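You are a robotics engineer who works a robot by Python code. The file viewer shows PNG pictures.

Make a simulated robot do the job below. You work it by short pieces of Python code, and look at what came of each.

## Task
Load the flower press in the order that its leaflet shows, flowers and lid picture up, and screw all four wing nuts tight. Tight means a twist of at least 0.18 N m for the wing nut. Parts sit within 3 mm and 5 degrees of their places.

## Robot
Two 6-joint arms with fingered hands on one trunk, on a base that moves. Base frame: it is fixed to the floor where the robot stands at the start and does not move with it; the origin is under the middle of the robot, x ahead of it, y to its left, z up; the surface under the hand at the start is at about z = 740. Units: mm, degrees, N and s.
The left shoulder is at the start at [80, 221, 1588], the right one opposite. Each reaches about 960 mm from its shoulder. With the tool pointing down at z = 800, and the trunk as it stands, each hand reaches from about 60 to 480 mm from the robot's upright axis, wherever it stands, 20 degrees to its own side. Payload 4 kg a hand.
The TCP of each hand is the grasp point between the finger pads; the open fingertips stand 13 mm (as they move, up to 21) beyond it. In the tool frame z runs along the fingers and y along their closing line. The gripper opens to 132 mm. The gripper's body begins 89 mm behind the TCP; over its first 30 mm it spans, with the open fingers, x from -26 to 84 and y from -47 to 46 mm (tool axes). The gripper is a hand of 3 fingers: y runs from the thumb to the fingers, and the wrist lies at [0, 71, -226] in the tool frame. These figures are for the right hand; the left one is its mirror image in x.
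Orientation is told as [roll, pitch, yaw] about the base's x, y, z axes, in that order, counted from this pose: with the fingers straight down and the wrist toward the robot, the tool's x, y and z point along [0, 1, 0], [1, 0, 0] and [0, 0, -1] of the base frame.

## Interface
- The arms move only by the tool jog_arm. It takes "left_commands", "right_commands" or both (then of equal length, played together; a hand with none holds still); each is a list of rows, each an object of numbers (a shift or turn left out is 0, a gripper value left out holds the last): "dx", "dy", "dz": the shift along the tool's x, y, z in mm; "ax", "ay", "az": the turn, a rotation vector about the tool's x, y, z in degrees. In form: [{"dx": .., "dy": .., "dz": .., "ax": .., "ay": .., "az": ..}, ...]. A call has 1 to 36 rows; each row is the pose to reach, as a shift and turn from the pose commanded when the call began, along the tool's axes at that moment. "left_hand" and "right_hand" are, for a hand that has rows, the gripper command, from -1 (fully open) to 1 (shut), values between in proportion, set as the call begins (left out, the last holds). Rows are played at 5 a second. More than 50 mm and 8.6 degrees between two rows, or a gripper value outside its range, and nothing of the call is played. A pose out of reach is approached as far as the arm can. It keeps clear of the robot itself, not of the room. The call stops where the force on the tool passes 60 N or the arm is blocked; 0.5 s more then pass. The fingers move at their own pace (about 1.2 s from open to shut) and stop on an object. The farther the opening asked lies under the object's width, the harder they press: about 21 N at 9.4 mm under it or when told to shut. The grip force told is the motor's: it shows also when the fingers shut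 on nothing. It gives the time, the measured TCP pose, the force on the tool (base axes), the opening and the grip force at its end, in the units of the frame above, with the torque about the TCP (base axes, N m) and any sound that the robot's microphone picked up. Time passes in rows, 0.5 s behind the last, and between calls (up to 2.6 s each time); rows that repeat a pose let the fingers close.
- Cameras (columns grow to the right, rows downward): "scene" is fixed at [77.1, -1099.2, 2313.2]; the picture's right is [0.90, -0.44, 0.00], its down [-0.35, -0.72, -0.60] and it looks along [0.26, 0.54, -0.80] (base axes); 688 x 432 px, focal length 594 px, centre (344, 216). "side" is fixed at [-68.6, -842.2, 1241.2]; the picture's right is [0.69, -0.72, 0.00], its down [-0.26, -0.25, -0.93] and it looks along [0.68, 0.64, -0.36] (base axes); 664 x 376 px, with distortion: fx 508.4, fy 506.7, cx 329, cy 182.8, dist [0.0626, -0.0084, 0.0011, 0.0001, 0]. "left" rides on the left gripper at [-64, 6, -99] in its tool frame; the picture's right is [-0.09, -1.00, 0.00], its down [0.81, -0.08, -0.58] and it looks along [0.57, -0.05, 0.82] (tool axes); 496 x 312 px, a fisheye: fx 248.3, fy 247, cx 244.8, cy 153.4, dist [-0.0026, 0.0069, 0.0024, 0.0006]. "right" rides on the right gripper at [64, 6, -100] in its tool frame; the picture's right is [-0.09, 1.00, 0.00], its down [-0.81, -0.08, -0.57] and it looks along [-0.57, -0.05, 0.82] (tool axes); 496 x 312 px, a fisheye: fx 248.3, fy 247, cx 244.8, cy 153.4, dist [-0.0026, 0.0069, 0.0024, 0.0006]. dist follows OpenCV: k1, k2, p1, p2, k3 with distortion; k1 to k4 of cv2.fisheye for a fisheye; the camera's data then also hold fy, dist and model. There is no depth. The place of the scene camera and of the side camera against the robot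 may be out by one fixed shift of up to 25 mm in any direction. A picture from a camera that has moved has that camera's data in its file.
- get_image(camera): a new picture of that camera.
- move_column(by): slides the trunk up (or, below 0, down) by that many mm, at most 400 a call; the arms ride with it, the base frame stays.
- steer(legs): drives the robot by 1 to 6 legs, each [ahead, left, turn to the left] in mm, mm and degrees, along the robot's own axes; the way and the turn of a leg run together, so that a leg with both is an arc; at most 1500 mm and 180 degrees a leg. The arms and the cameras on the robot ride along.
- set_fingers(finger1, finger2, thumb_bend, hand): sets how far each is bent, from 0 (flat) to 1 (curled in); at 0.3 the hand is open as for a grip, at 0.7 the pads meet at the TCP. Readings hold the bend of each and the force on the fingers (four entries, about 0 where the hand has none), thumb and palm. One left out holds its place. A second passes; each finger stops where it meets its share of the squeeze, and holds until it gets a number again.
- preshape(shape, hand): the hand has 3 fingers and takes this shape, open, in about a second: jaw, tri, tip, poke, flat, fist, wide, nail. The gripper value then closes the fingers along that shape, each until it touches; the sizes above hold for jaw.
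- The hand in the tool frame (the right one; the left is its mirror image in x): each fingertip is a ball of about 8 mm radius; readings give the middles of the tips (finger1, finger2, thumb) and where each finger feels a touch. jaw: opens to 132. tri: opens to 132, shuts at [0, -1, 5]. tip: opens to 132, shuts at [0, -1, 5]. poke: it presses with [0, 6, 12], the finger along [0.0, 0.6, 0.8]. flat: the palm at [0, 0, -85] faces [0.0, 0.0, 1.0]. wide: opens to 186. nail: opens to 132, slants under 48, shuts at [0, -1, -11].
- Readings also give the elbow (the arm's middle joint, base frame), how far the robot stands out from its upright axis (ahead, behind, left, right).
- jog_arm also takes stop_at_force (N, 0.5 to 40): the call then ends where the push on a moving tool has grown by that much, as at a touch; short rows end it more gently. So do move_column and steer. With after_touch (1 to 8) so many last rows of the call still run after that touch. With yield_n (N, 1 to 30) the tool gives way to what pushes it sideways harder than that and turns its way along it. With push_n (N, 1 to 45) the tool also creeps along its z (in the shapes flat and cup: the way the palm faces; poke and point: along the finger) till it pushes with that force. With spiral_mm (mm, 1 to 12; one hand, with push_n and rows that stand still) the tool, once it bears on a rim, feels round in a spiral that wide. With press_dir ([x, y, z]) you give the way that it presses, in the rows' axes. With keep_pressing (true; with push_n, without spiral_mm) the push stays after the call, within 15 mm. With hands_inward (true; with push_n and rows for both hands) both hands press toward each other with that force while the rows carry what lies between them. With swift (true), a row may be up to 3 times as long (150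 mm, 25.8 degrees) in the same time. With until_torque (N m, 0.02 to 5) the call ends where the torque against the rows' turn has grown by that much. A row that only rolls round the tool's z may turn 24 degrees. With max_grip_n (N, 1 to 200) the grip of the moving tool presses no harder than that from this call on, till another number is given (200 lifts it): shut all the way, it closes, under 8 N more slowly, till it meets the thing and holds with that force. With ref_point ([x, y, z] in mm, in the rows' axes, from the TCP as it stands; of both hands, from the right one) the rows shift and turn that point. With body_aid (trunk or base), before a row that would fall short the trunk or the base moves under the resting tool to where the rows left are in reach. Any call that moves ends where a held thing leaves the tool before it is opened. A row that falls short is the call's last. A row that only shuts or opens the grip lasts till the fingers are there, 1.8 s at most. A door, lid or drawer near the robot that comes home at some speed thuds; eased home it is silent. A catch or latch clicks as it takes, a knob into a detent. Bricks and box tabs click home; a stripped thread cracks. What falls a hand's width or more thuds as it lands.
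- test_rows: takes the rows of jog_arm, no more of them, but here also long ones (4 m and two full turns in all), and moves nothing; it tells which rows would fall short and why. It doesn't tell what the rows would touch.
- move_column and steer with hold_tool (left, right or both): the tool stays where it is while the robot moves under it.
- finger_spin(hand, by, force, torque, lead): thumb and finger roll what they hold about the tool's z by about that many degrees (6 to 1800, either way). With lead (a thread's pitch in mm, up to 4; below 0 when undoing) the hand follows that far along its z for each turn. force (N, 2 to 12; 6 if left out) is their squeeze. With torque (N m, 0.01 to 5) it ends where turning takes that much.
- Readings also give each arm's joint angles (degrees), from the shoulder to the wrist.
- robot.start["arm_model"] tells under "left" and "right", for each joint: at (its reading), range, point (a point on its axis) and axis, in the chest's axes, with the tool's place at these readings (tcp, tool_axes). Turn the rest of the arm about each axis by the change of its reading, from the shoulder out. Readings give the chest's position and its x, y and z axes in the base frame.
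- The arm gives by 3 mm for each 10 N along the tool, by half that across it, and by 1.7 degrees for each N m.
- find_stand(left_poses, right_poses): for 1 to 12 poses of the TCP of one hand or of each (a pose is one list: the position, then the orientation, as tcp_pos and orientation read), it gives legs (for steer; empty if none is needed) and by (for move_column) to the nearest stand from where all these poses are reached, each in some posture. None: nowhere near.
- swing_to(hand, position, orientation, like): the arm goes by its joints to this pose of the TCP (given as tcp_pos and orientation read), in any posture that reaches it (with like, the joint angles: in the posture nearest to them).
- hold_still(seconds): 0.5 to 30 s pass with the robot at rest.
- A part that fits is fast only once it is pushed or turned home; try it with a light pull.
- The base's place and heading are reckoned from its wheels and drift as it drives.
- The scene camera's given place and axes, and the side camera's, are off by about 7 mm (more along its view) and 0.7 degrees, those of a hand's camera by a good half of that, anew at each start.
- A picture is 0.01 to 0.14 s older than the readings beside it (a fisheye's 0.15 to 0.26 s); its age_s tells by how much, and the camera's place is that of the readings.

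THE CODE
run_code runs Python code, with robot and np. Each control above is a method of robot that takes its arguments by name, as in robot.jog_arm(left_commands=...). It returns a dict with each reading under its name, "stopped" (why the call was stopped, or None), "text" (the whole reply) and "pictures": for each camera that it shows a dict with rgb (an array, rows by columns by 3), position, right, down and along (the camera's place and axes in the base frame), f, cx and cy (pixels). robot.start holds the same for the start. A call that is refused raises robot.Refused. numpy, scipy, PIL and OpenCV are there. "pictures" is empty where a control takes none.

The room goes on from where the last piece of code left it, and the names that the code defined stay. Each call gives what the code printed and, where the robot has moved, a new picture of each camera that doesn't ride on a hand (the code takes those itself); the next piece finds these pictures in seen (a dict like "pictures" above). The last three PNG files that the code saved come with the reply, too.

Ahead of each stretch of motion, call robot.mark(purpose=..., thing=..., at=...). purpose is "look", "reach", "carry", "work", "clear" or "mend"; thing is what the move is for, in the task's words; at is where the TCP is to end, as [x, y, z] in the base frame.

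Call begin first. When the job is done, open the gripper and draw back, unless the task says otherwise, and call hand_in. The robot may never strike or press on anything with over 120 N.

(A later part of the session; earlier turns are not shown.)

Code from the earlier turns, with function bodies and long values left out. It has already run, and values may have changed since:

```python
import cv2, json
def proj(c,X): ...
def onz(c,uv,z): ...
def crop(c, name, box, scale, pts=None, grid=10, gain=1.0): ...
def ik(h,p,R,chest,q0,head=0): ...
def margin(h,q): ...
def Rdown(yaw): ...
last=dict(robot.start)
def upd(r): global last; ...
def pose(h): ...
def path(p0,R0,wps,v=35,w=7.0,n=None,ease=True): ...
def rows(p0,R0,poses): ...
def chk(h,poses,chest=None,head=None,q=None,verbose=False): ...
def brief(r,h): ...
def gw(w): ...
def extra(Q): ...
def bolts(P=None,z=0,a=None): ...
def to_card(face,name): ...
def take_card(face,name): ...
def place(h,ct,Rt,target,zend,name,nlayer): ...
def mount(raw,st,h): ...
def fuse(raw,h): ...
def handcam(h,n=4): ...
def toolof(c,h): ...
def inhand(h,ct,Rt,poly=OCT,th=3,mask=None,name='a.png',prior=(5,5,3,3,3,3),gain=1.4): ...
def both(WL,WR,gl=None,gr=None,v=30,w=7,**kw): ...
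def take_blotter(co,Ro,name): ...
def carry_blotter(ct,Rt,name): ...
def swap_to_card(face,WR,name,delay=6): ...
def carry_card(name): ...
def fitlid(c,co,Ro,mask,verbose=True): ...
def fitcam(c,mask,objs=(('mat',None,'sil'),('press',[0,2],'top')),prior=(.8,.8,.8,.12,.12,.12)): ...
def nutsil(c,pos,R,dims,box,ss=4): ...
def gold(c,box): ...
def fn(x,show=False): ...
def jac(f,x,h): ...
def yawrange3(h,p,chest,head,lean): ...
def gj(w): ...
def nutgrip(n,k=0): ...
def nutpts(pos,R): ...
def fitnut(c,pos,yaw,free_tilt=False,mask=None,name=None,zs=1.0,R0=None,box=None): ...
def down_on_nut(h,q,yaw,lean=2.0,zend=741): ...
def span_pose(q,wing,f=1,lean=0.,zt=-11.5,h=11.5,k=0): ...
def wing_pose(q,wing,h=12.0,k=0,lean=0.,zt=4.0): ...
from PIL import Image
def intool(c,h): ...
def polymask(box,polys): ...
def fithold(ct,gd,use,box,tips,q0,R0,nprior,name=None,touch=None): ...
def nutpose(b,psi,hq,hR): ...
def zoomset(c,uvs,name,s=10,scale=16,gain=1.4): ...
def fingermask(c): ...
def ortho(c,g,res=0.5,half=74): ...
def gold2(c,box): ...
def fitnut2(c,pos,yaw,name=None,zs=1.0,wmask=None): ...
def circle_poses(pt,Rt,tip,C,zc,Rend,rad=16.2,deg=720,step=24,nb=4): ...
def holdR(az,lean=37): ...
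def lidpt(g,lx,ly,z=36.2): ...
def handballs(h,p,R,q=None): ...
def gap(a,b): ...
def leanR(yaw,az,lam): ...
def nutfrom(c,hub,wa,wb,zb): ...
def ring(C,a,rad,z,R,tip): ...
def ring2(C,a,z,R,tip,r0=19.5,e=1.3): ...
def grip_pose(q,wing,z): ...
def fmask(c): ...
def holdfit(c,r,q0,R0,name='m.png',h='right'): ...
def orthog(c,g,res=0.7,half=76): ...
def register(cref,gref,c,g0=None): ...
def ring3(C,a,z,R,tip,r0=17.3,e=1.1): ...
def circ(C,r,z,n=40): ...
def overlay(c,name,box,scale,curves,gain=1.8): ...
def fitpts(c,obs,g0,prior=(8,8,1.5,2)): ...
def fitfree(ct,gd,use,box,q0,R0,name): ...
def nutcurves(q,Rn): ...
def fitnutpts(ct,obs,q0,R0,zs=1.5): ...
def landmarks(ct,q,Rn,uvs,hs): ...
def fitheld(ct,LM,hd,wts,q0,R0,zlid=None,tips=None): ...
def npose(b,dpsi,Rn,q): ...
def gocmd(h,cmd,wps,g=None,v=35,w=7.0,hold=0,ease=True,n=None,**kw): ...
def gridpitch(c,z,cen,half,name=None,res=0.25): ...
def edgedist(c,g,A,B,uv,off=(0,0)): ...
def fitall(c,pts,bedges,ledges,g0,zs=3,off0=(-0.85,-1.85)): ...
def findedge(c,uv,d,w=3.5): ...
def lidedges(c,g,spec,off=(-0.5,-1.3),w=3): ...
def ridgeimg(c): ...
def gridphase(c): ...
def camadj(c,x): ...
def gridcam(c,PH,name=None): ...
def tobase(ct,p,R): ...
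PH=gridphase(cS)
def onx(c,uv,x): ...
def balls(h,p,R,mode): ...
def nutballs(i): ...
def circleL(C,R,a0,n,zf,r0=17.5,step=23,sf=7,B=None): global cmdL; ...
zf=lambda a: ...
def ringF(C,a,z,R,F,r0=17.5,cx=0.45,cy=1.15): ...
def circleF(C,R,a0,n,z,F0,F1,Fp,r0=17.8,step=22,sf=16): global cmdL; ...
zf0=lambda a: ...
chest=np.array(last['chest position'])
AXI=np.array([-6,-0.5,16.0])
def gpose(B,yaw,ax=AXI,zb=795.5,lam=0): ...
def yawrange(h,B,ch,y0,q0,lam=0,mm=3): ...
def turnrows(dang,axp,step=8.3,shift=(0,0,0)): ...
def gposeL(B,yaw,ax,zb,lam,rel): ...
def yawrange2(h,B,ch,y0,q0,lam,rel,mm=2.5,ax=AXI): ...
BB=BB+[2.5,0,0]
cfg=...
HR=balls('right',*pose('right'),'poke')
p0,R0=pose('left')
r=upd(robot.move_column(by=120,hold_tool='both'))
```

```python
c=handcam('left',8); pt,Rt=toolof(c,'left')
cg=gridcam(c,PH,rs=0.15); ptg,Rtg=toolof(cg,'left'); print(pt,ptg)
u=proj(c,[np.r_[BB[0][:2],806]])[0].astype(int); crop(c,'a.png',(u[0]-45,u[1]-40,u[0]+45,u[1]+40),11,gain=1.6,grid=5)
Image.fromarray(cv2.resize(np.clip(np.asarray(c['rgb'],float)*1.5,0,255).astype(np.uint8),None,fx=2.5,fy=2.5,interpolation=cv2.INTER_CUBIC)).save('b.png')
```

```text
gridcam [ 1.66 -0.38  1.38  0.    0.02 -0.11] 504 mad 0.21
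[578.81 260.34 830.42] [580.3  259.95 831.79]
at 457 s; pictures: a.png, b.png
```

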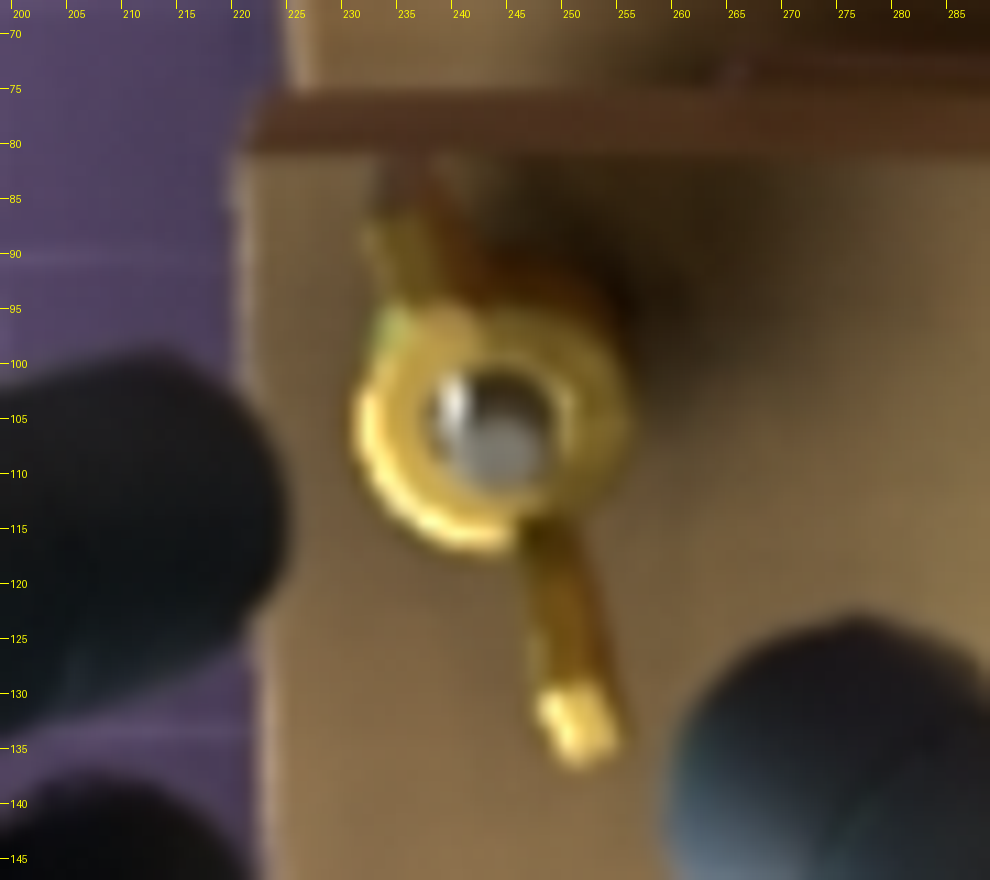

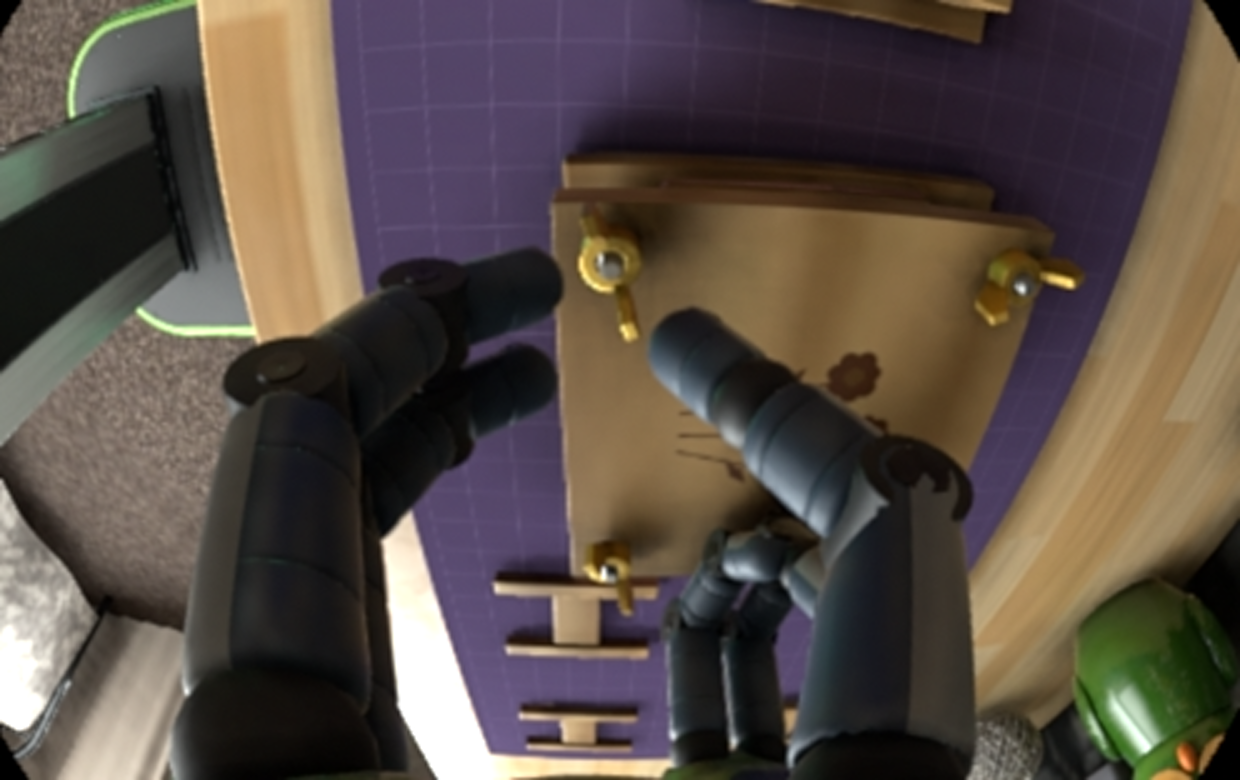

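```python
ZB=807.3; PA=np.array([-6,0.3,3.7])
X=onz(cg,(244.3,108.2),ZB)[0]; hb,azw=nutfrom(cg,(243.9,105.3),(251.5,133.2),(236,91),795.6); print(X)
def gp(B,yaw,dz=0,lam=10,pa=PA):
    R_=leanR(yaw,yaw+180,lam); return np.r_[B[:2],ZB+dz]-R_@pa,R_
def swingrows(B,y0,y1,dz0,dz1,lam0,lam1,step=16):
    n=int(np.ceil(abs(y1-y0)/step))+2; w=np.ones(n); w[0]=0.45; w[-1]=0.3; w[-2]=0.7; s=np.cumsum(w)/w.sum()
    return [gp(B,y0+(y1-y0)*t,dz0+(dz1-dz0)*min(1,3*t),lam0+(lam1-lam0)*min(1,1.5*t)) for t in s]
ys=azw%180-110; print(ys)
HR=balls('right',*pose('right'),'poke')
ps=swingrows(X,-178.8,ys,21,21.5,0,10); chk('left',ps); print([round(gap(balls('left',*p_,18),HR)) for p_ in ps])
r=upd(robot.jog_arm(left_commands=rows(ptg,Rdown(-178.8),ps+ps[-1:]),left_hand=gw(15),swift=True)); brief(r,'left'); print(r['right_ft_force'],r['left_fingertips']); cmdL=ps[-1]
c=handcam('left',8); pt,Rt=toolof(c,'left')
cg=gridcam(c,PH,rs=0.15); ptg,Rtg=toolof(cg,'left'); print(pt,ptg,cmdL[0])
u=proj(cg,[X]); print(u); uu=u[0].astype(int); crop(c,'a.png',(uu[0]-45,uu[1]-40,uu[0]+45,uu[1]+40),11,gain=1.6,grid=5,pts=u)
```

```text
hub [579.07 267.08 802.2 ] wings mid [579.29 266.16 810.8 ] span 28.0 az -65.3
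[579.25 267.53 807.3 ]
4.702964540428198
left 14 rows; margin 0.7 err 0.0 max step 18.3 end [ -12.   16.   69.    7. -114.   13.]
[51, 54, 56, 55, 47, 39, 35, 32, 35, 36, 38, 30, 25, 24]
left t 461.2 stop None pos [576.5, 273.9, 833.1] ori [-0.2, -10.1, 4.5] F [0.6, 0.6, -0.5] T [0.02, -0.01, -0.01] open 16.2 grip 0.1 ff [0.1, 0.0, 0.0, 0.0, 0.0, 0.0] q [-12.6, 15.0, 0.0, 69.8, 6.8, -114.0, 13.5]
[-3.6, -1.8, 26.9] [[-12.5, 15.1, 5.5], [12.7, 16.4, 5.5], [0.4, -15.9, 3.7]]
  gridcam [-0.93 -0.1  -0.43  0.09 -0.29 -0.06] 451 mad 0.19
[575.65 273.76 832.52] [575.33 273.82 832.24] [577.83 273.43 832.39]
[[247.52 109.66]]
at 461 s; pictures: scene, side, a.png
```

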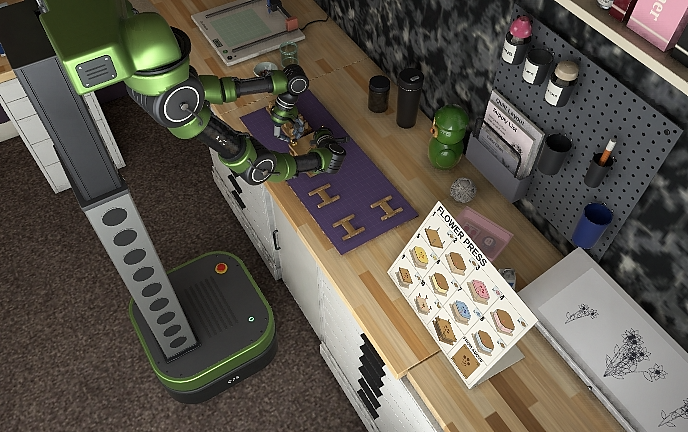

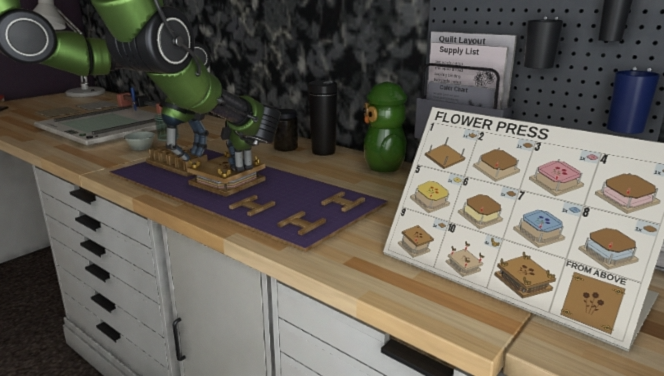

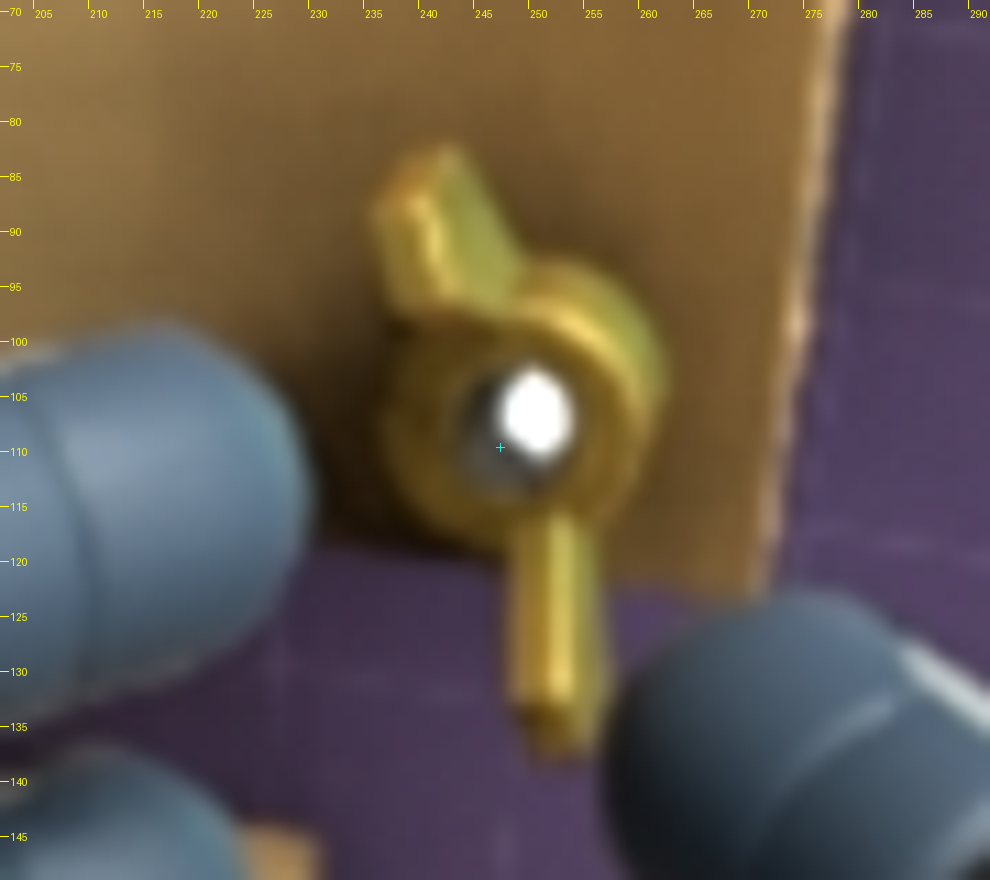

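```python
X2=onz(cg,(247.6,111.2),ZB)[0]; off=cmdL[0]-ptg; print(X2,off)
Xs=X2+off; tgt=gp(Xs,ys,off[2]-0.3)
r,cmdL=gocmd('left',cmdL,[(tgt[0]+[0,0,14],tgt[1]),tgt],v=8)
r=upd(robot.jog_arm(left_commands=[{}]*2,left_hand=gw(1))); brief(r,'left'); print(r['right_ft_force'],r['left_fingertips'],r.get('left_touch'))
c=handcam('left',8); crop(c,'a.png',(195,85,295,180),10,gain=1.8,grid=5)
```

```text
[579.03 268.49 807.3 ] [ 2.5  -0.39  0.15]
left t 463.0 stop None pos [578.9, 275.2, 812.1] ori [-0.1, -9.9, 4.5] F [-2.1, 0.6, 7.2] T [0.05, 0.14, -0.03] open 15.9 grip 0.0 ff [0.0, 0.0, 0.0, 0.1, 7.0, 0.0] q [-12.5, 16.5, 0.0, 64.4, 6.6, -110.3, 12.8]
left t 464.5 stop None pos [579.0, 274.9, 811.5] ori [-0.2, -10.0, 4.6] F [-2.4, 0.3, 3.3] T [-0.11, 0.0, 0.1] open 6.4 grip 20.9 ff [13.0, 4.6, 0.0, 0.1, 18.3, 0.0] q [-12.5, 16.4, 0.0, 64.4, 6.6, -110.1, 12.8]
[-0.9, -1.3, 26.1] [[-12.4, 8.7, 5.5], [11.7, 1.4, 1.7], [-0.1, -11.3, 2.1]] [[-11.2, 3.8, 6.8], [9.1, -5.6, 0.7], [-1.4, -7.1, 4.3]]
at 464 s; pictures: scene, side, a.png
```

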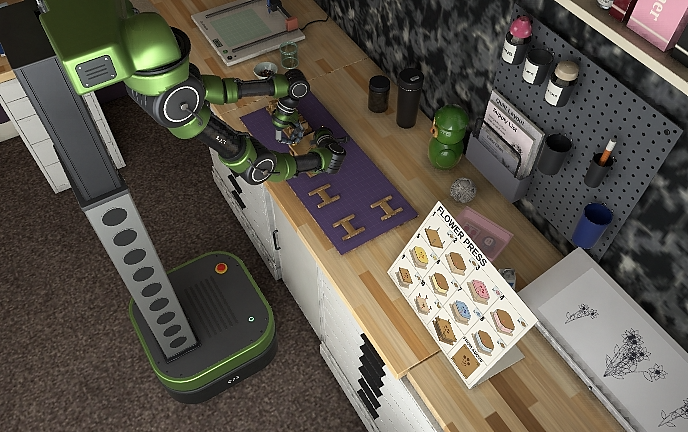

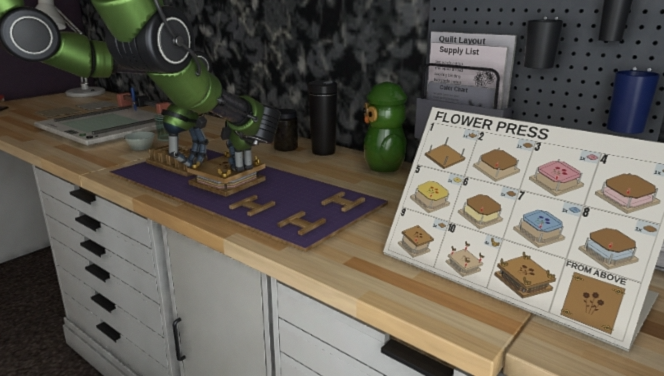

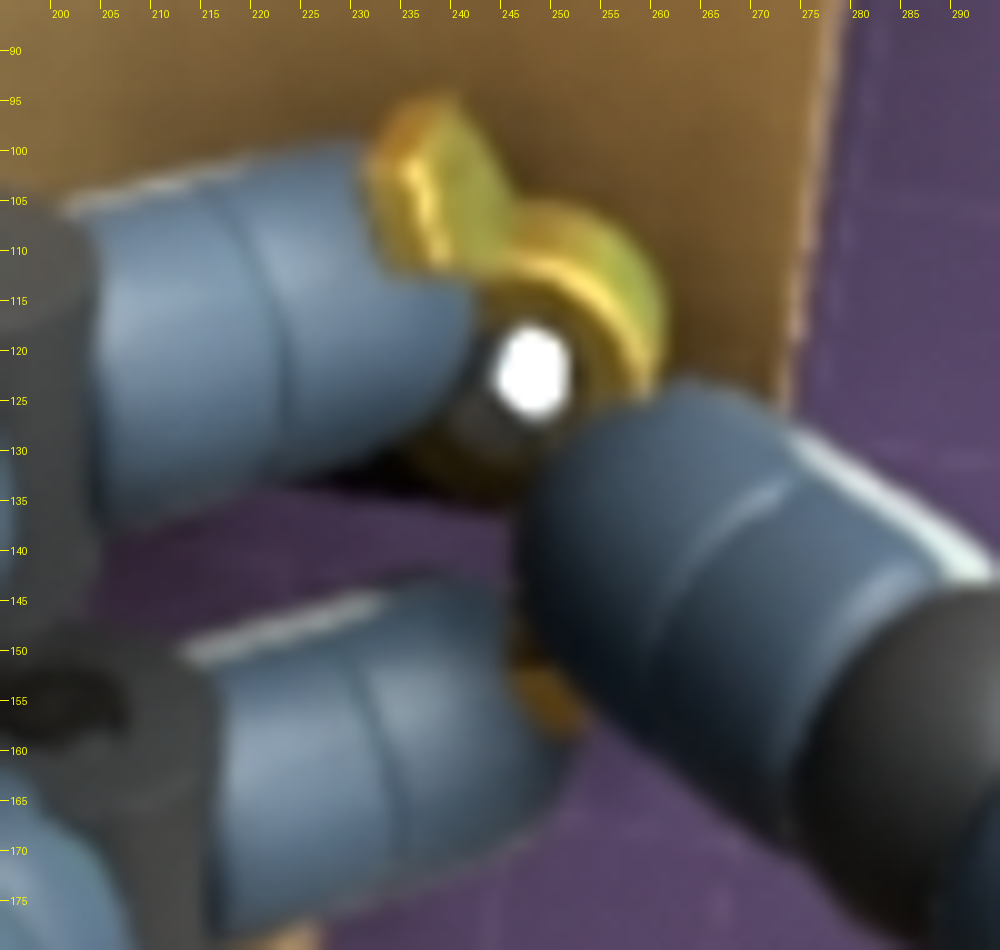

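```python
def axtorque(r,h,R_,pa=PA):
    F=np.array(r[h+'_ft_force']); T=np.array(r[h+'_wrist_torque']); return T[2]-np.cross(R_@pa/1000,F)[2]
def stroke(h,cmd,Xa,Xb,y0,y1,dz0,dz1,ut,lam=10,step=8.3,pa=PA):
    n=int(np.ceil(abs(y1-y0)/step))+1; w=np.ones(n); w[0]=0.5; w[-1]=0.5; s=np.cumsum(w)/w.sum()
    ps=[gp(Xa+(Xb-Xa)*t,y0+(y1-y0)*t,dz0+(dz1-dz0)*t,lam,pa) for t in s]
    r=upd(robot.jog_arm(**{h+'_commands':rows(*cmd,ps)},until_torque=ut)); brief(r,h); o='right' if h=='left' else 'left'
    print('  axis torque',round(axtorque(r,h,pose(h)[1],pa),3),'holder',r[o+'_ft_force'],r[o+'_wrist_torque'],r[h+'_fingertips'],r.get('sound'))
    return r,ps[-1]
robot.mark(purpose='work',thing='tighten the near left wing nut',at=[580,262,812])
Xs=Xs+[-0.6,0,0]; Xm=0.5*(Xs+X)+[0,0.3,0]
r,cmdL=stroke('left',cmdL,Xs,Xm,ys,-87,0.6,0.6,0.18)
c=handcam('left',8); crop(c,'a.png',(195,85,295,180),10,gain=1.8,grid=5)
```

```text
left t 467.7 stop None pos [586.6, 269.5, 810.9] ori [-0.3, -10.1, -86.9] F [2.4, -3.6, 1.4] T [-0.06, 0.07, 0.08] open 5.2 grip 20.9 ff [16.8, 6.3, 0.0, 0.0, 17.6, 0.0] q [-17.5, 13.7, 0.0, 68.2, -28.6, -90.9, -72.6]
  axis torque 0.056 holder [-1.8, 1.8, 23.9] [-0.62, 0.18, -0.06] [[-12.4, 8.7, 5.5], [11.7, 1.4, 1.7], [-0.3, -9.8, 1.6]] None
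at 468 s; pictures: scene, side, a.png
```

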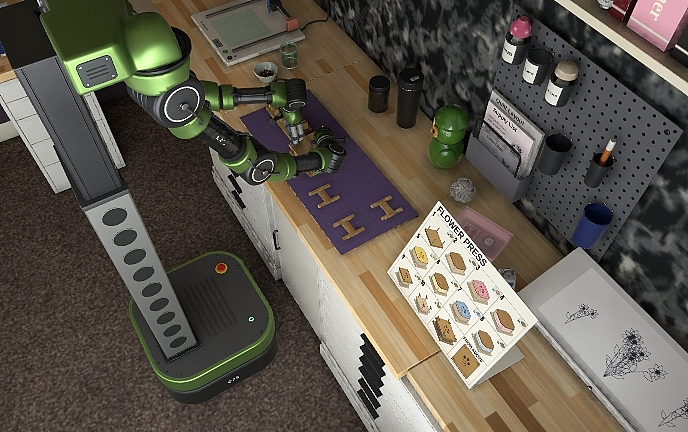

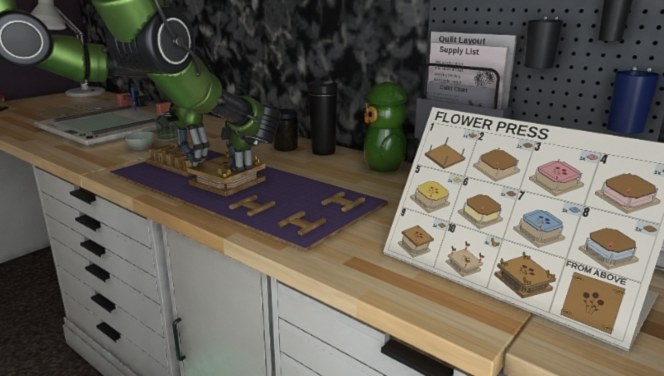

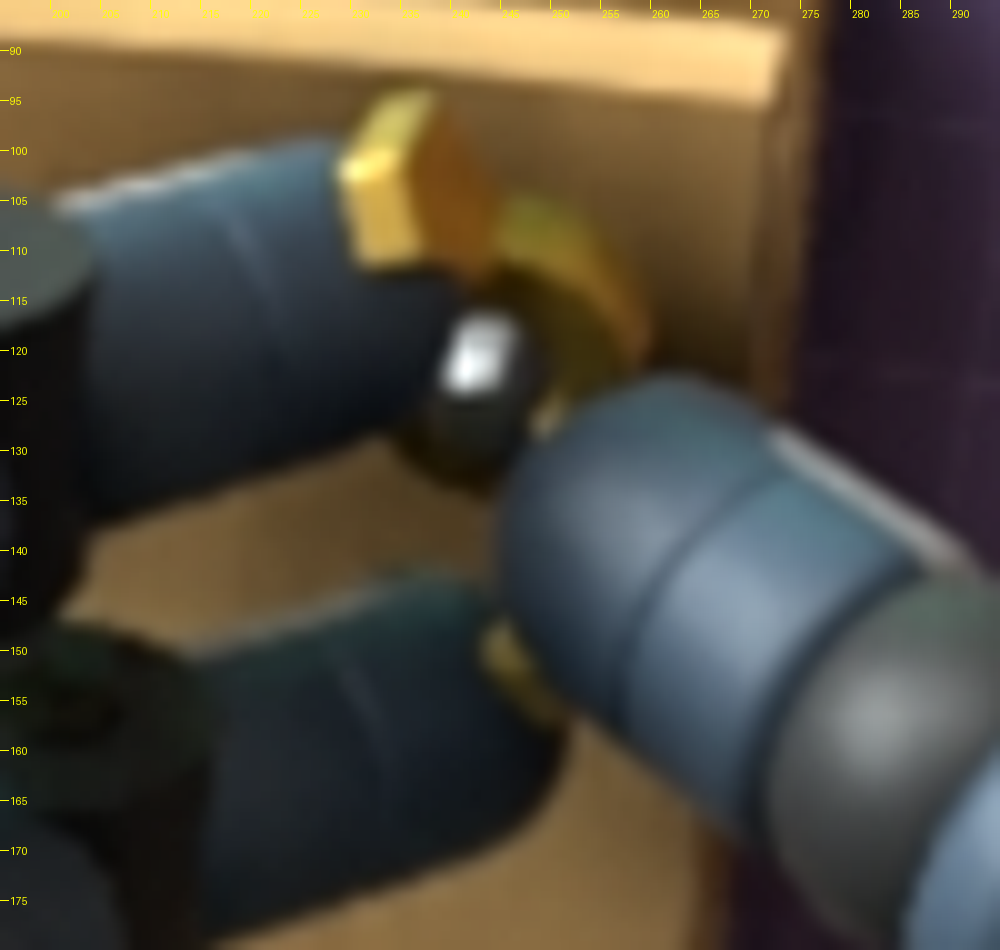

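```python
r,cmdL=stroke('left',cmdL,Xm,X+[-0.5,0.6,0],-87,-179,0.6,0.4,0.2)
ts=[]
for k in range(3):
    r=upd(robot.hold_still(seconds=0.5)); ts.append((r['left_wrist_torque'][2],round(axtorque(r,'left',pose('left')[1]),3),r['left_ft_force']))
print(ts); print(r['text'][:900])
c=handcam('left',8); crop(c,'a.png',(195,85,295,180),10,gain=1.8,grid=5)
```

```text
left t 468.9 stop stopped in row 5 (left hand): the torque grew by the amount asked; the commanded pose is now the measured one pos [584.7, 268.6, 811.9] ori [-0.3, -10.2, -102.0] F [-0.2, -0.8, 0.9] T [-0.02, 0.01, 0.28] open 5.5 grip 21.5 ff [16.2, 4.2, 0.0, 0.0, 19.9, 0.0] q [-17.8, 12.4, 0.0, 70.1, -29.9, -84.1, -85.6]
  axis torque 0.275 holder [-0.5, 0.8, 22.6] [-0.56, 0.17, -0.07] [[-11.9, 11.0, 5.7], [11.8, -0.9, 1.8], [0.4, -10.3, 2.8]] None
[(0.33, np.float64(0.332), [0.6, 0.3, 0.2]), (0.3, np.float64(0.299), [-0.1, -0.2, 0.3]), (0.33, np.float64(0.33), [0.4, -0.1, 0.6])]
t: 470.5
left_tcp_pos: [584.8, 268.5, 811.9]
left_orientation: [-0.4, -10.1, -101.5]
left_ft_force: [0.4, -0.1, 0.6]
left_mean force: [-0.29, -0.04, 0.44]
left_wrist_torque: [-0.01, 0.02, 0.33]
left_opening: 5.5
left_finger_force: 20.6
left_shape: wide
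left_bend: [0.68, 0.74, 0.67]
left_finger forces: [17.4, 3.6, 0.1, 0.0, 20.7, 0.1]
left_fingertips: [[-11.9, 11.0, 5.7], [12.2, -1.1, 1.6], [0.4, -10.3, 2.8]]
left_touch: [[-14.3, 7.0, 5.5], [7.2, -6.3, 0.1], [2.8, -6.4, 3.5]]
left_joint angles: [-17.8, 12.5, 0.0, 69.9, -29.9, -84.4, -85.1]
left_elbow: [257.2, 314.1, 1129.4]
right_tcp_pos: [653.0, 206.8, 808.5]
right_orientation: [0.4, 36.3, -103.6]
right_ft_force: [-1.2, 0.6, 22.8]
right_mean force: [-1.12, 0.84, 23.04]
right_still pressing with: 25
right_wrist_torque: [-0.59, 0.18, -0.01]
right_opening: 0.1
right_finger_force: 0.1
right_shape: poke
right_bend: [0.75, 0.76, 0.82]
right_fi
at 470 s; pictures: scene, side, a.png
```

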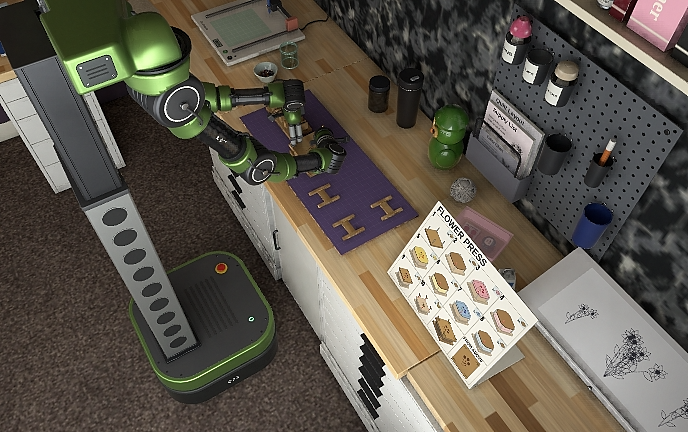

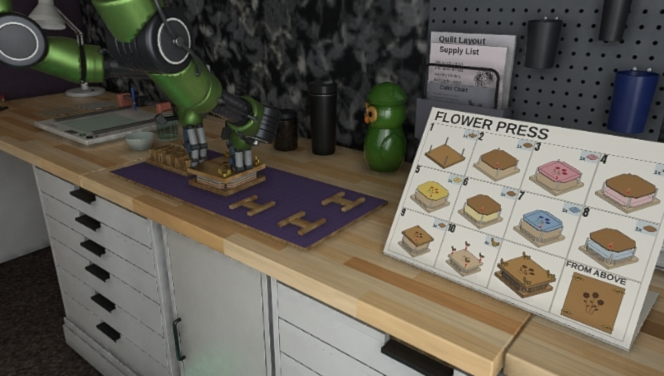

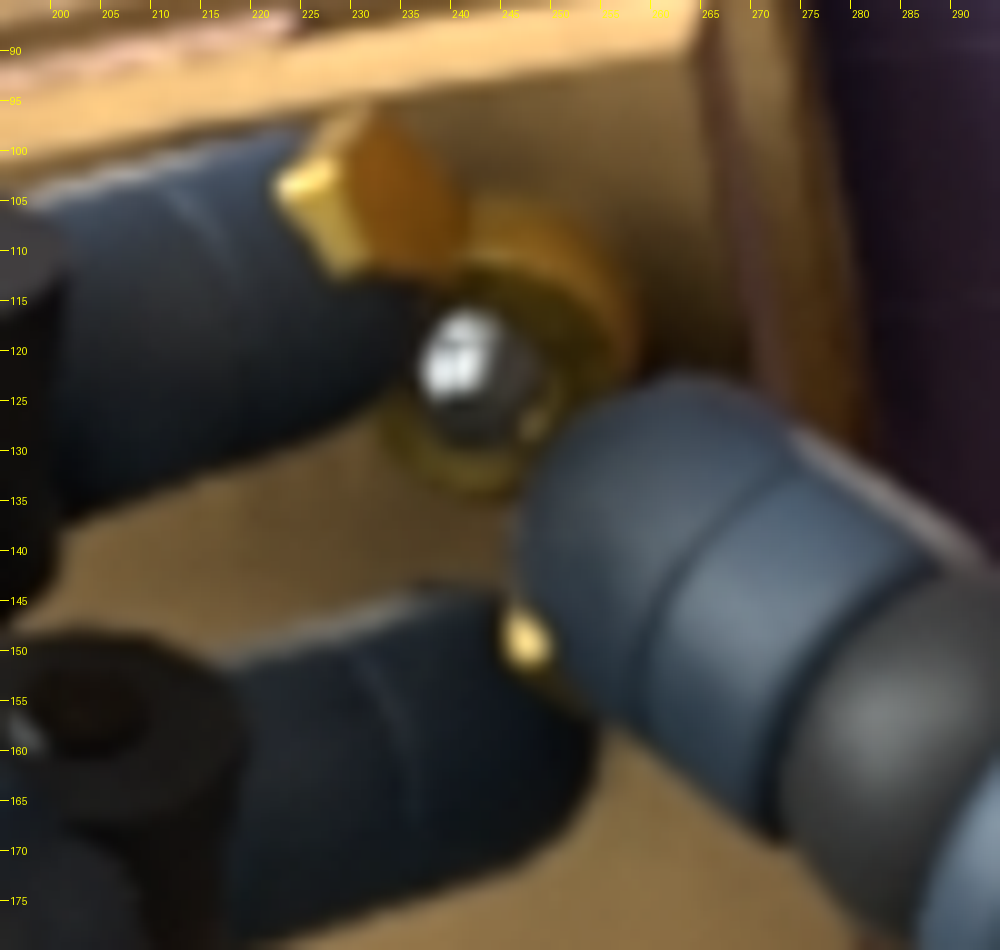

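```python
robot.mark(purpose='clear',thing='near left wing nut',at=[585,268,835])
p0,R0=pose('left')
r=upd(robot.jog_arm(left_commands=rows(p0,R0,[(p0+[0,0,d],R0) for d in (0.8,3,9,17,23)]),left_hand=gw(15))); brief(r,'left')
c=handcam('left',8); cg=gridcam(c,PH,rs=0.15); ptg,Rtg=toolof(cg,'left')
u=proj(cg,[X]); uu=u[0].astype(int); crop(c,'a.png',(uu[0]-45,uu[1]-40,uu[0]+45,uu[1]+40),10,gain=1.6,grid=5,pts=u)
Image.fromarray(cv2.resize(np.clip(np.asarray(c['rgb'],float)*1.5,0,255).astype(np.uint8),None,fx=2.5,fy=2.5,interpolation=cv2.INTER_CUBIC)).save('b.png')
cr=handcam('right',8); crop(cr,'c.png',(110,10,360,130),5,gain=1.8,grid=10)
c_B0tight=cg; print(ptg)
```

```text
left t 472.6 stop None pos [586.8, 269.2, 835.5] ori [-0.1, -10.3, -102.0] F [0.1, 0.6, 0.1] T [-0.01, 0.01, 0.0] open 16.4 grip 0.0 ff [0.0, 0.0, 0.0, 0.0, 0.0, 0.0] q [-17.8, 11.6, 0.0, 75.0, -29.8, -87.7, -87.6]
  gridcam [ 0.69  0.9  -1.09 -0.    0.09 -0.16] 768 mad 0.23
[586.66 269.46 833.5 ]
at 473 s; pictures: scene, side, a.png, b.png, c.png
```

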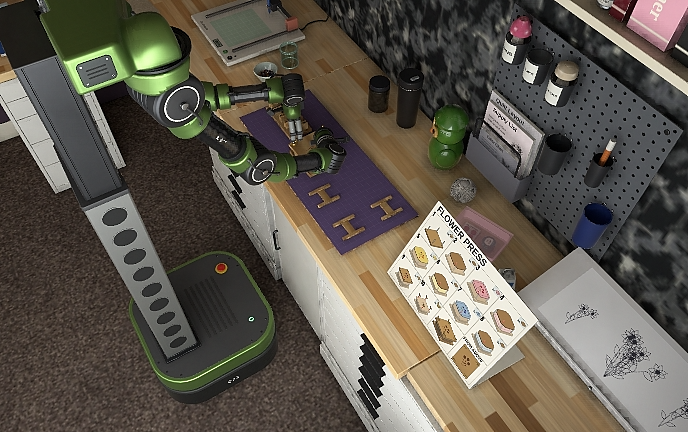

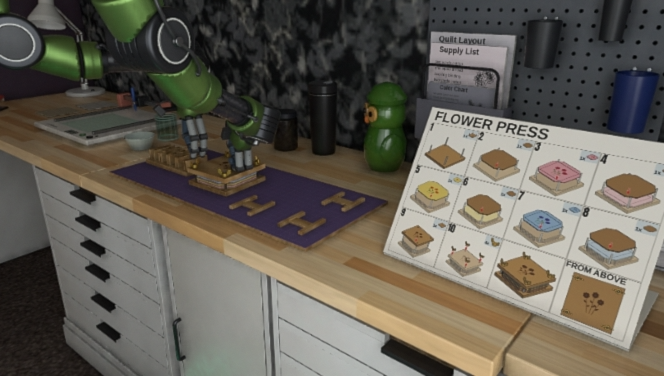

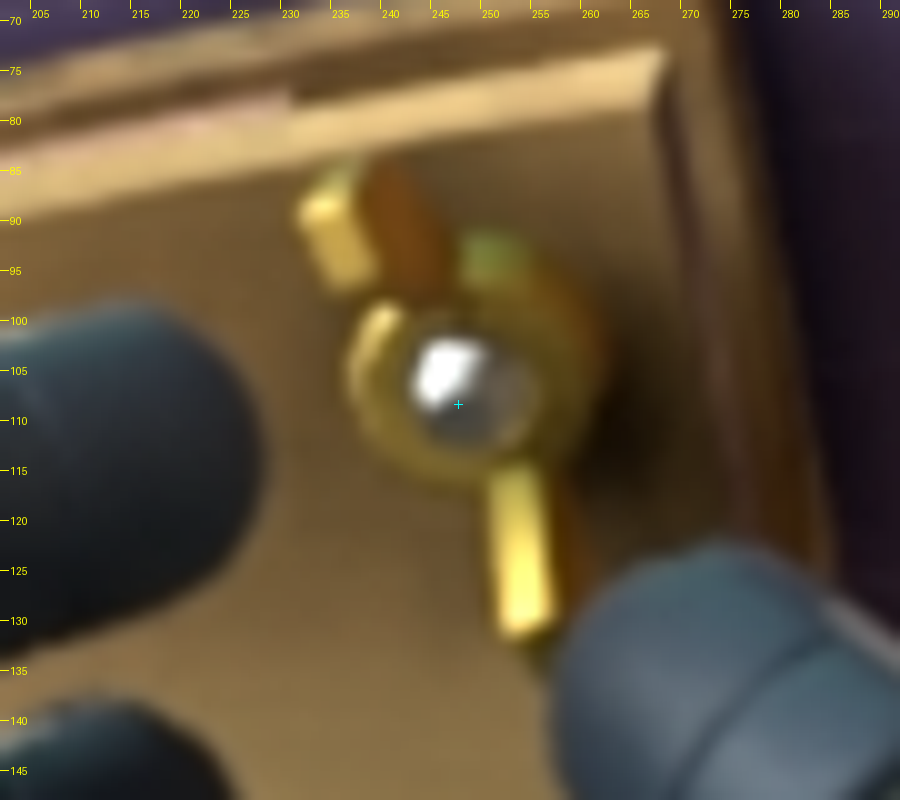

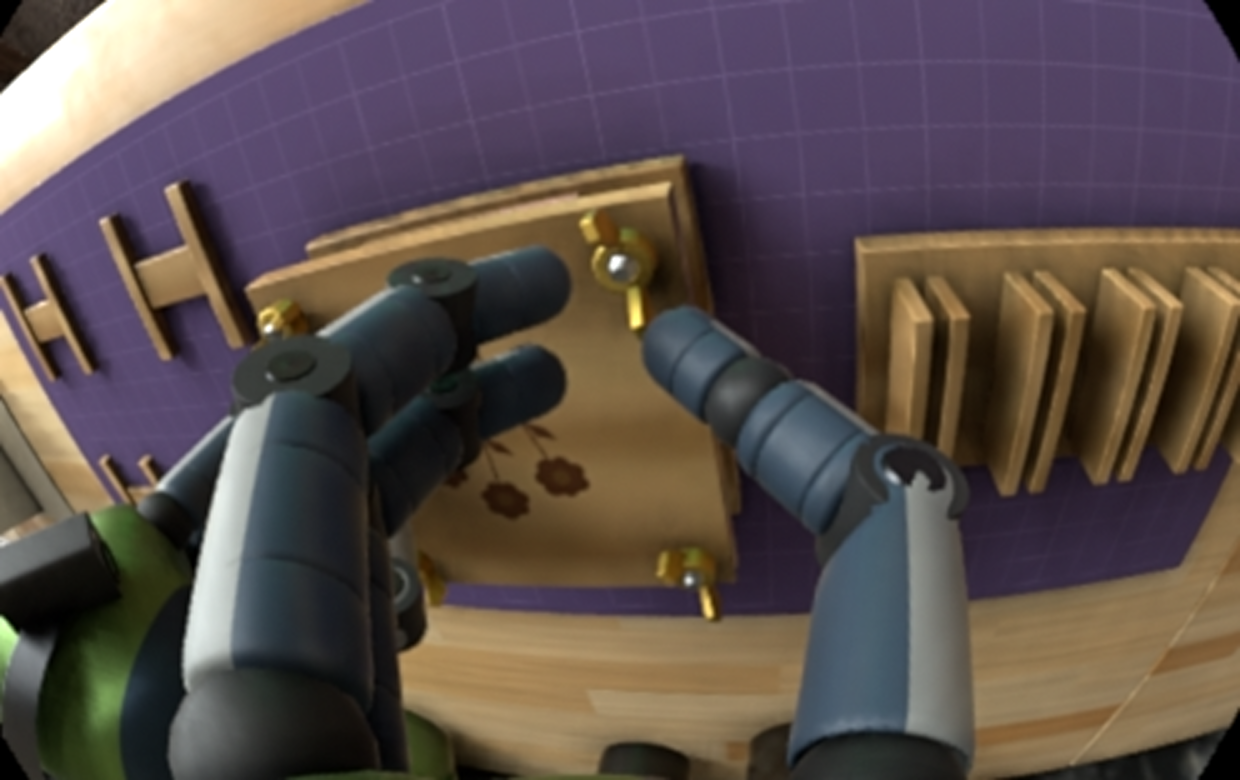

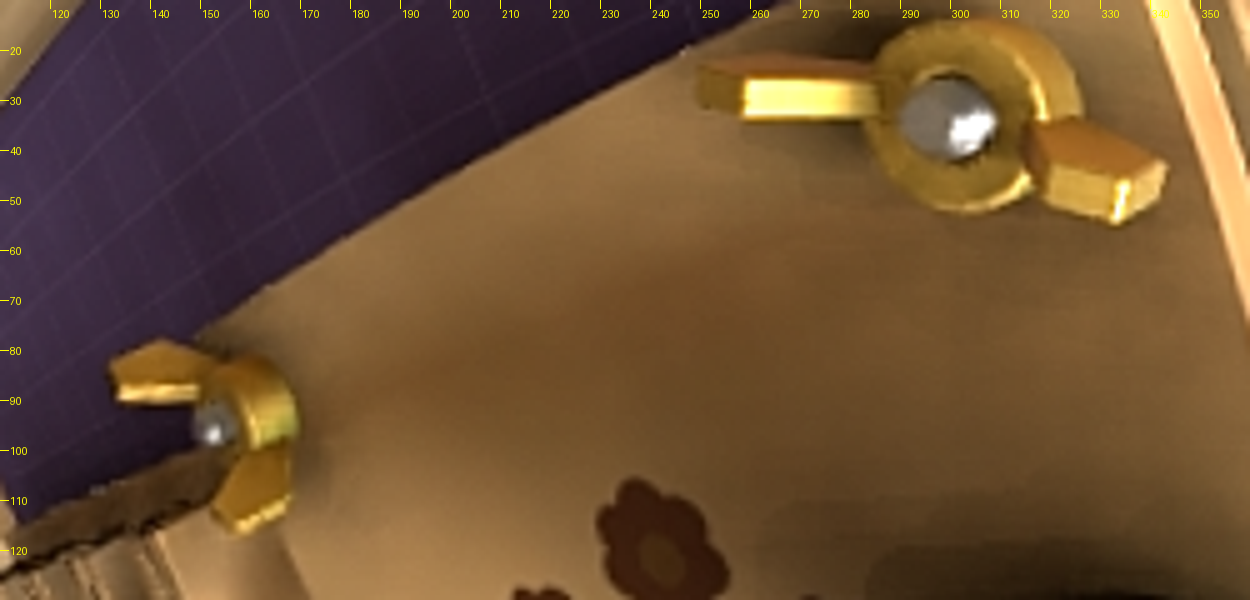

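```python
def wingaz(c,a,b,z):
    d=onz(c,a,z)[0]-onz(c,b,z)[0]; return round(float(np.degrees(np.arctan2(d[1],d[0])))%180,1),round(float(np.linalg.norm(d)),1)
X0=onz(cg,(248.6,109.3),ZB)[0]; print('B0',X0,wingaz(cg,(254.5,130.7),(237,96.7),811.5))
print('B3 az',wingaz(cr,(134,88),(156,114),811.5),'B2 az',wingaz(cr,(259,30),(319,46),812.5))
X3=X0+113.42*np.array([np.cos(np.radians(6.3)),np.sin(np.radians(6.3)),0]); print(X3,onz(cg,(276.5,231.7),ZB)[0])
robot.mark(purpose='reach',thing='far left wing nut, to tighten it',at=[round(v) for v in gp(X3,-68)[0]])
r=upd(robot.move_column(by=-45,hold_tool='both')); brief(r,'left'); brief(r,'right')
HR=balls('right',*pose('right'),'poke')
p0,R0=pose('left')
az3=wingaz(cr,(134,88),(156,114),811.5)[0]
wps=[(p0+[40,6,6],leanR(-92,88,10)),gp(X3,az3-109,22)]
ps=path(p0,R0,wps,v=25); chk('left',ps); print([round(gap(balls('left',*p_,18),HR)) for p_ in ps])
```

```text
B0 [579.78 267.93 807.3 ] (19.6, 23.1)
B3 az (38.0, 27.2) B2 az (65.2, 22.9)
[692.51 280.37 807.3 ] [688.82 280.2  807.3 ]
left t 473.9 stop None pos [587.3, 269.3, 835.7] ori [-0.2, -10.3, -102.0] F [-0.4, -0.3, 0.0] T [0.01, 0.0, -0.02] open 16.4 grip 0.1 ff [0.0, 0.0, 0.0, 0.0, 0.1, 0.0] q [-17.8, 10.8, 0.0, 83.2, -29.9, -94.1, -91.4]
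right t 473.9 stop None pos [652.8, 206.8, 808.5] ori [0.6, 36.4, -103.5] F [2.2, -0.1, 19.8] T [-0.51, 0.14, 0.06] open 0.1 grip 0.1 ff [0.0, 0.0, 0.1, 0.1, 0.0, 0.1] q [-11.1, 14.8, 0.0, 56.9, 85.1, -57.8, 76.3]
left 7 rows; margin 17.8 err 0.0 max step 7.6 end [-13.  35.  46. -26. -95. -62.]
[34, 24, 22, 22, 30, 40, 45]
at 474 s; pictures: scene, side
```

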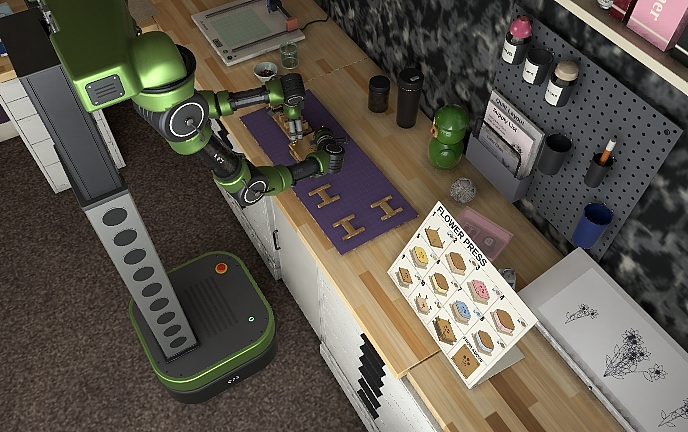

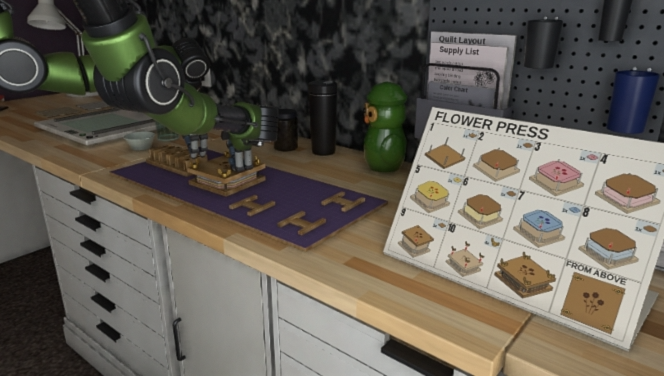

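```python
r,cmdL=gocmd('left',(p0+[-0.3,0.2,-1.2],leanR(-102,78,10)),wps,v=25,hold=1); print(r['right_ft_force'])
c=handcam('left',8); cg=gridcam(c,PH,rs=0.15); ptg,Rtg=toolof(cg,'left'); print(ptg,cmdL[0])
u=proj(cg,[X3]); uu=u[0].astype(int); crop(c,'a.png',(uu[0]-45,uu[1]-40,uu[0]+45,uu[1]+40),11,gain=1.6,grid=5,pts=u)
```

```text
left t 476.2 stop None pos [696.6, 283.3, 832.8] ori [-0.5, -9.9, -71.1] F [0.0, 0.3, -0.5] T [0.01, 0.0, -0.01] open 16.4 grip 0.0 ff [0.0, 0.0, 0.0, 0.0, 0.1, 0.1] q [-13.5, 34.0, 0.0, 47.6, -26.3, -96.4, -62.1]
[0.2, -0.5, 26.5]
  gridcam [-0.06  0.34  0.08 -0.13  0.02 -0.06] 408 mad 0.14
[696.29 283.34 833.23] [697.88 283.21 832.89]
at 476 s; pictures: scene, side, a.png
```

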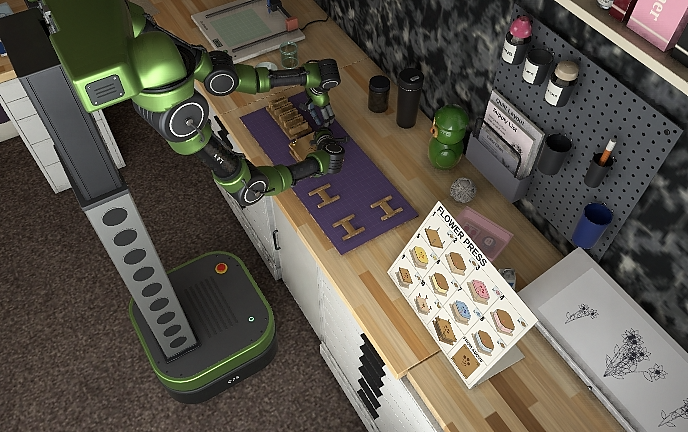

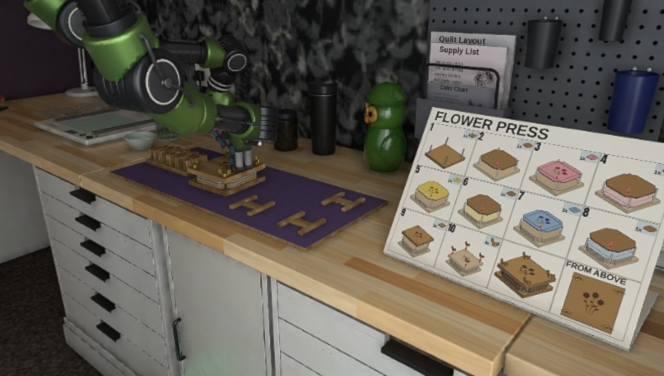

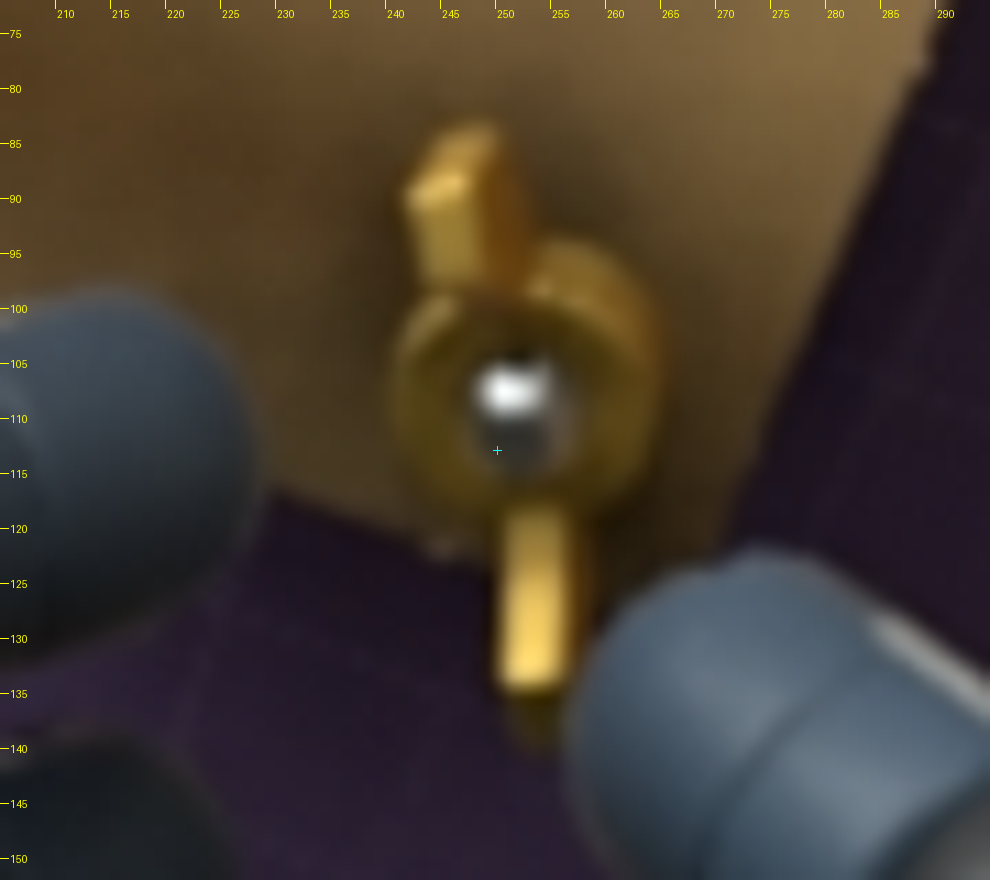

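```python
X3=onz(cg,(251.5,112.2),ZB)[0]; az3=wingaz(cg,(253.3,133.7),(246.2,97.7),811.5); print(X3,az3)
off=cmdL[0]-ptg; Xs=X3+off; ys=az3[0]-109; tgt=gp(Xs,ys,off[2]+1.0)
r,cmdL=gocmd('left',cmdL,[(tgt[0]+[0,0,13],tgt[1]),tgt],v=8)
r=upd(robot.jog_arm(left_commands=[{}]*2,left_hand=gw(1))); brief(r,'left'); print(r['right_ft_force'],r['left_fingertips'],r.get('left_touch'))
c=handcam('left',8); crop(c,'a.png',(195,85,295,180),10,gain=1.8,grid=5)
```

```text
[691.74 280.81 807.3 ] (35.4, 22.8)
left t 477.9 stop None pos [698.3, 281.0, 810.5] ori [-0.6, -9.9, -73.5] F [-0.1, 0.2, 0.4] T [0.01, 0.0, -0.01] open 16.5 grip 0.1 ff [0.0, 0.0, 0.0, 0.0, 1.2, 0.1] q [-13.6, 36.1, 0.0, 40.2, -26.8, -90.6, -61.8]
left t 479.4 stop None pos [698.4, 282.7, 811.6] ori [-0.6, -9.9, -73.5] F [0.8, 2.9, 1.7] T [0.01, 0.07, -0.08] open 7.4 grip 20.7 ff [13.7, 3.7, 0.1, 0.1, 16.5, 0.0] q [-13.6, 36.1, 0.0, 40.1, -26.9, -90.6, -61.8]
[-0.9, -1.9, 26.7] [[-12.1, 7.9, 3.8], [12.5, -0.5, 1.1], [0.4, -15.1, 4.0]] [[-10.3, 4.8, 7.6], [8.4, -4.1, 0.6], [-4.6, -14.7, 12.5]]
at 479 s; pictures: scene, side, a.png
```

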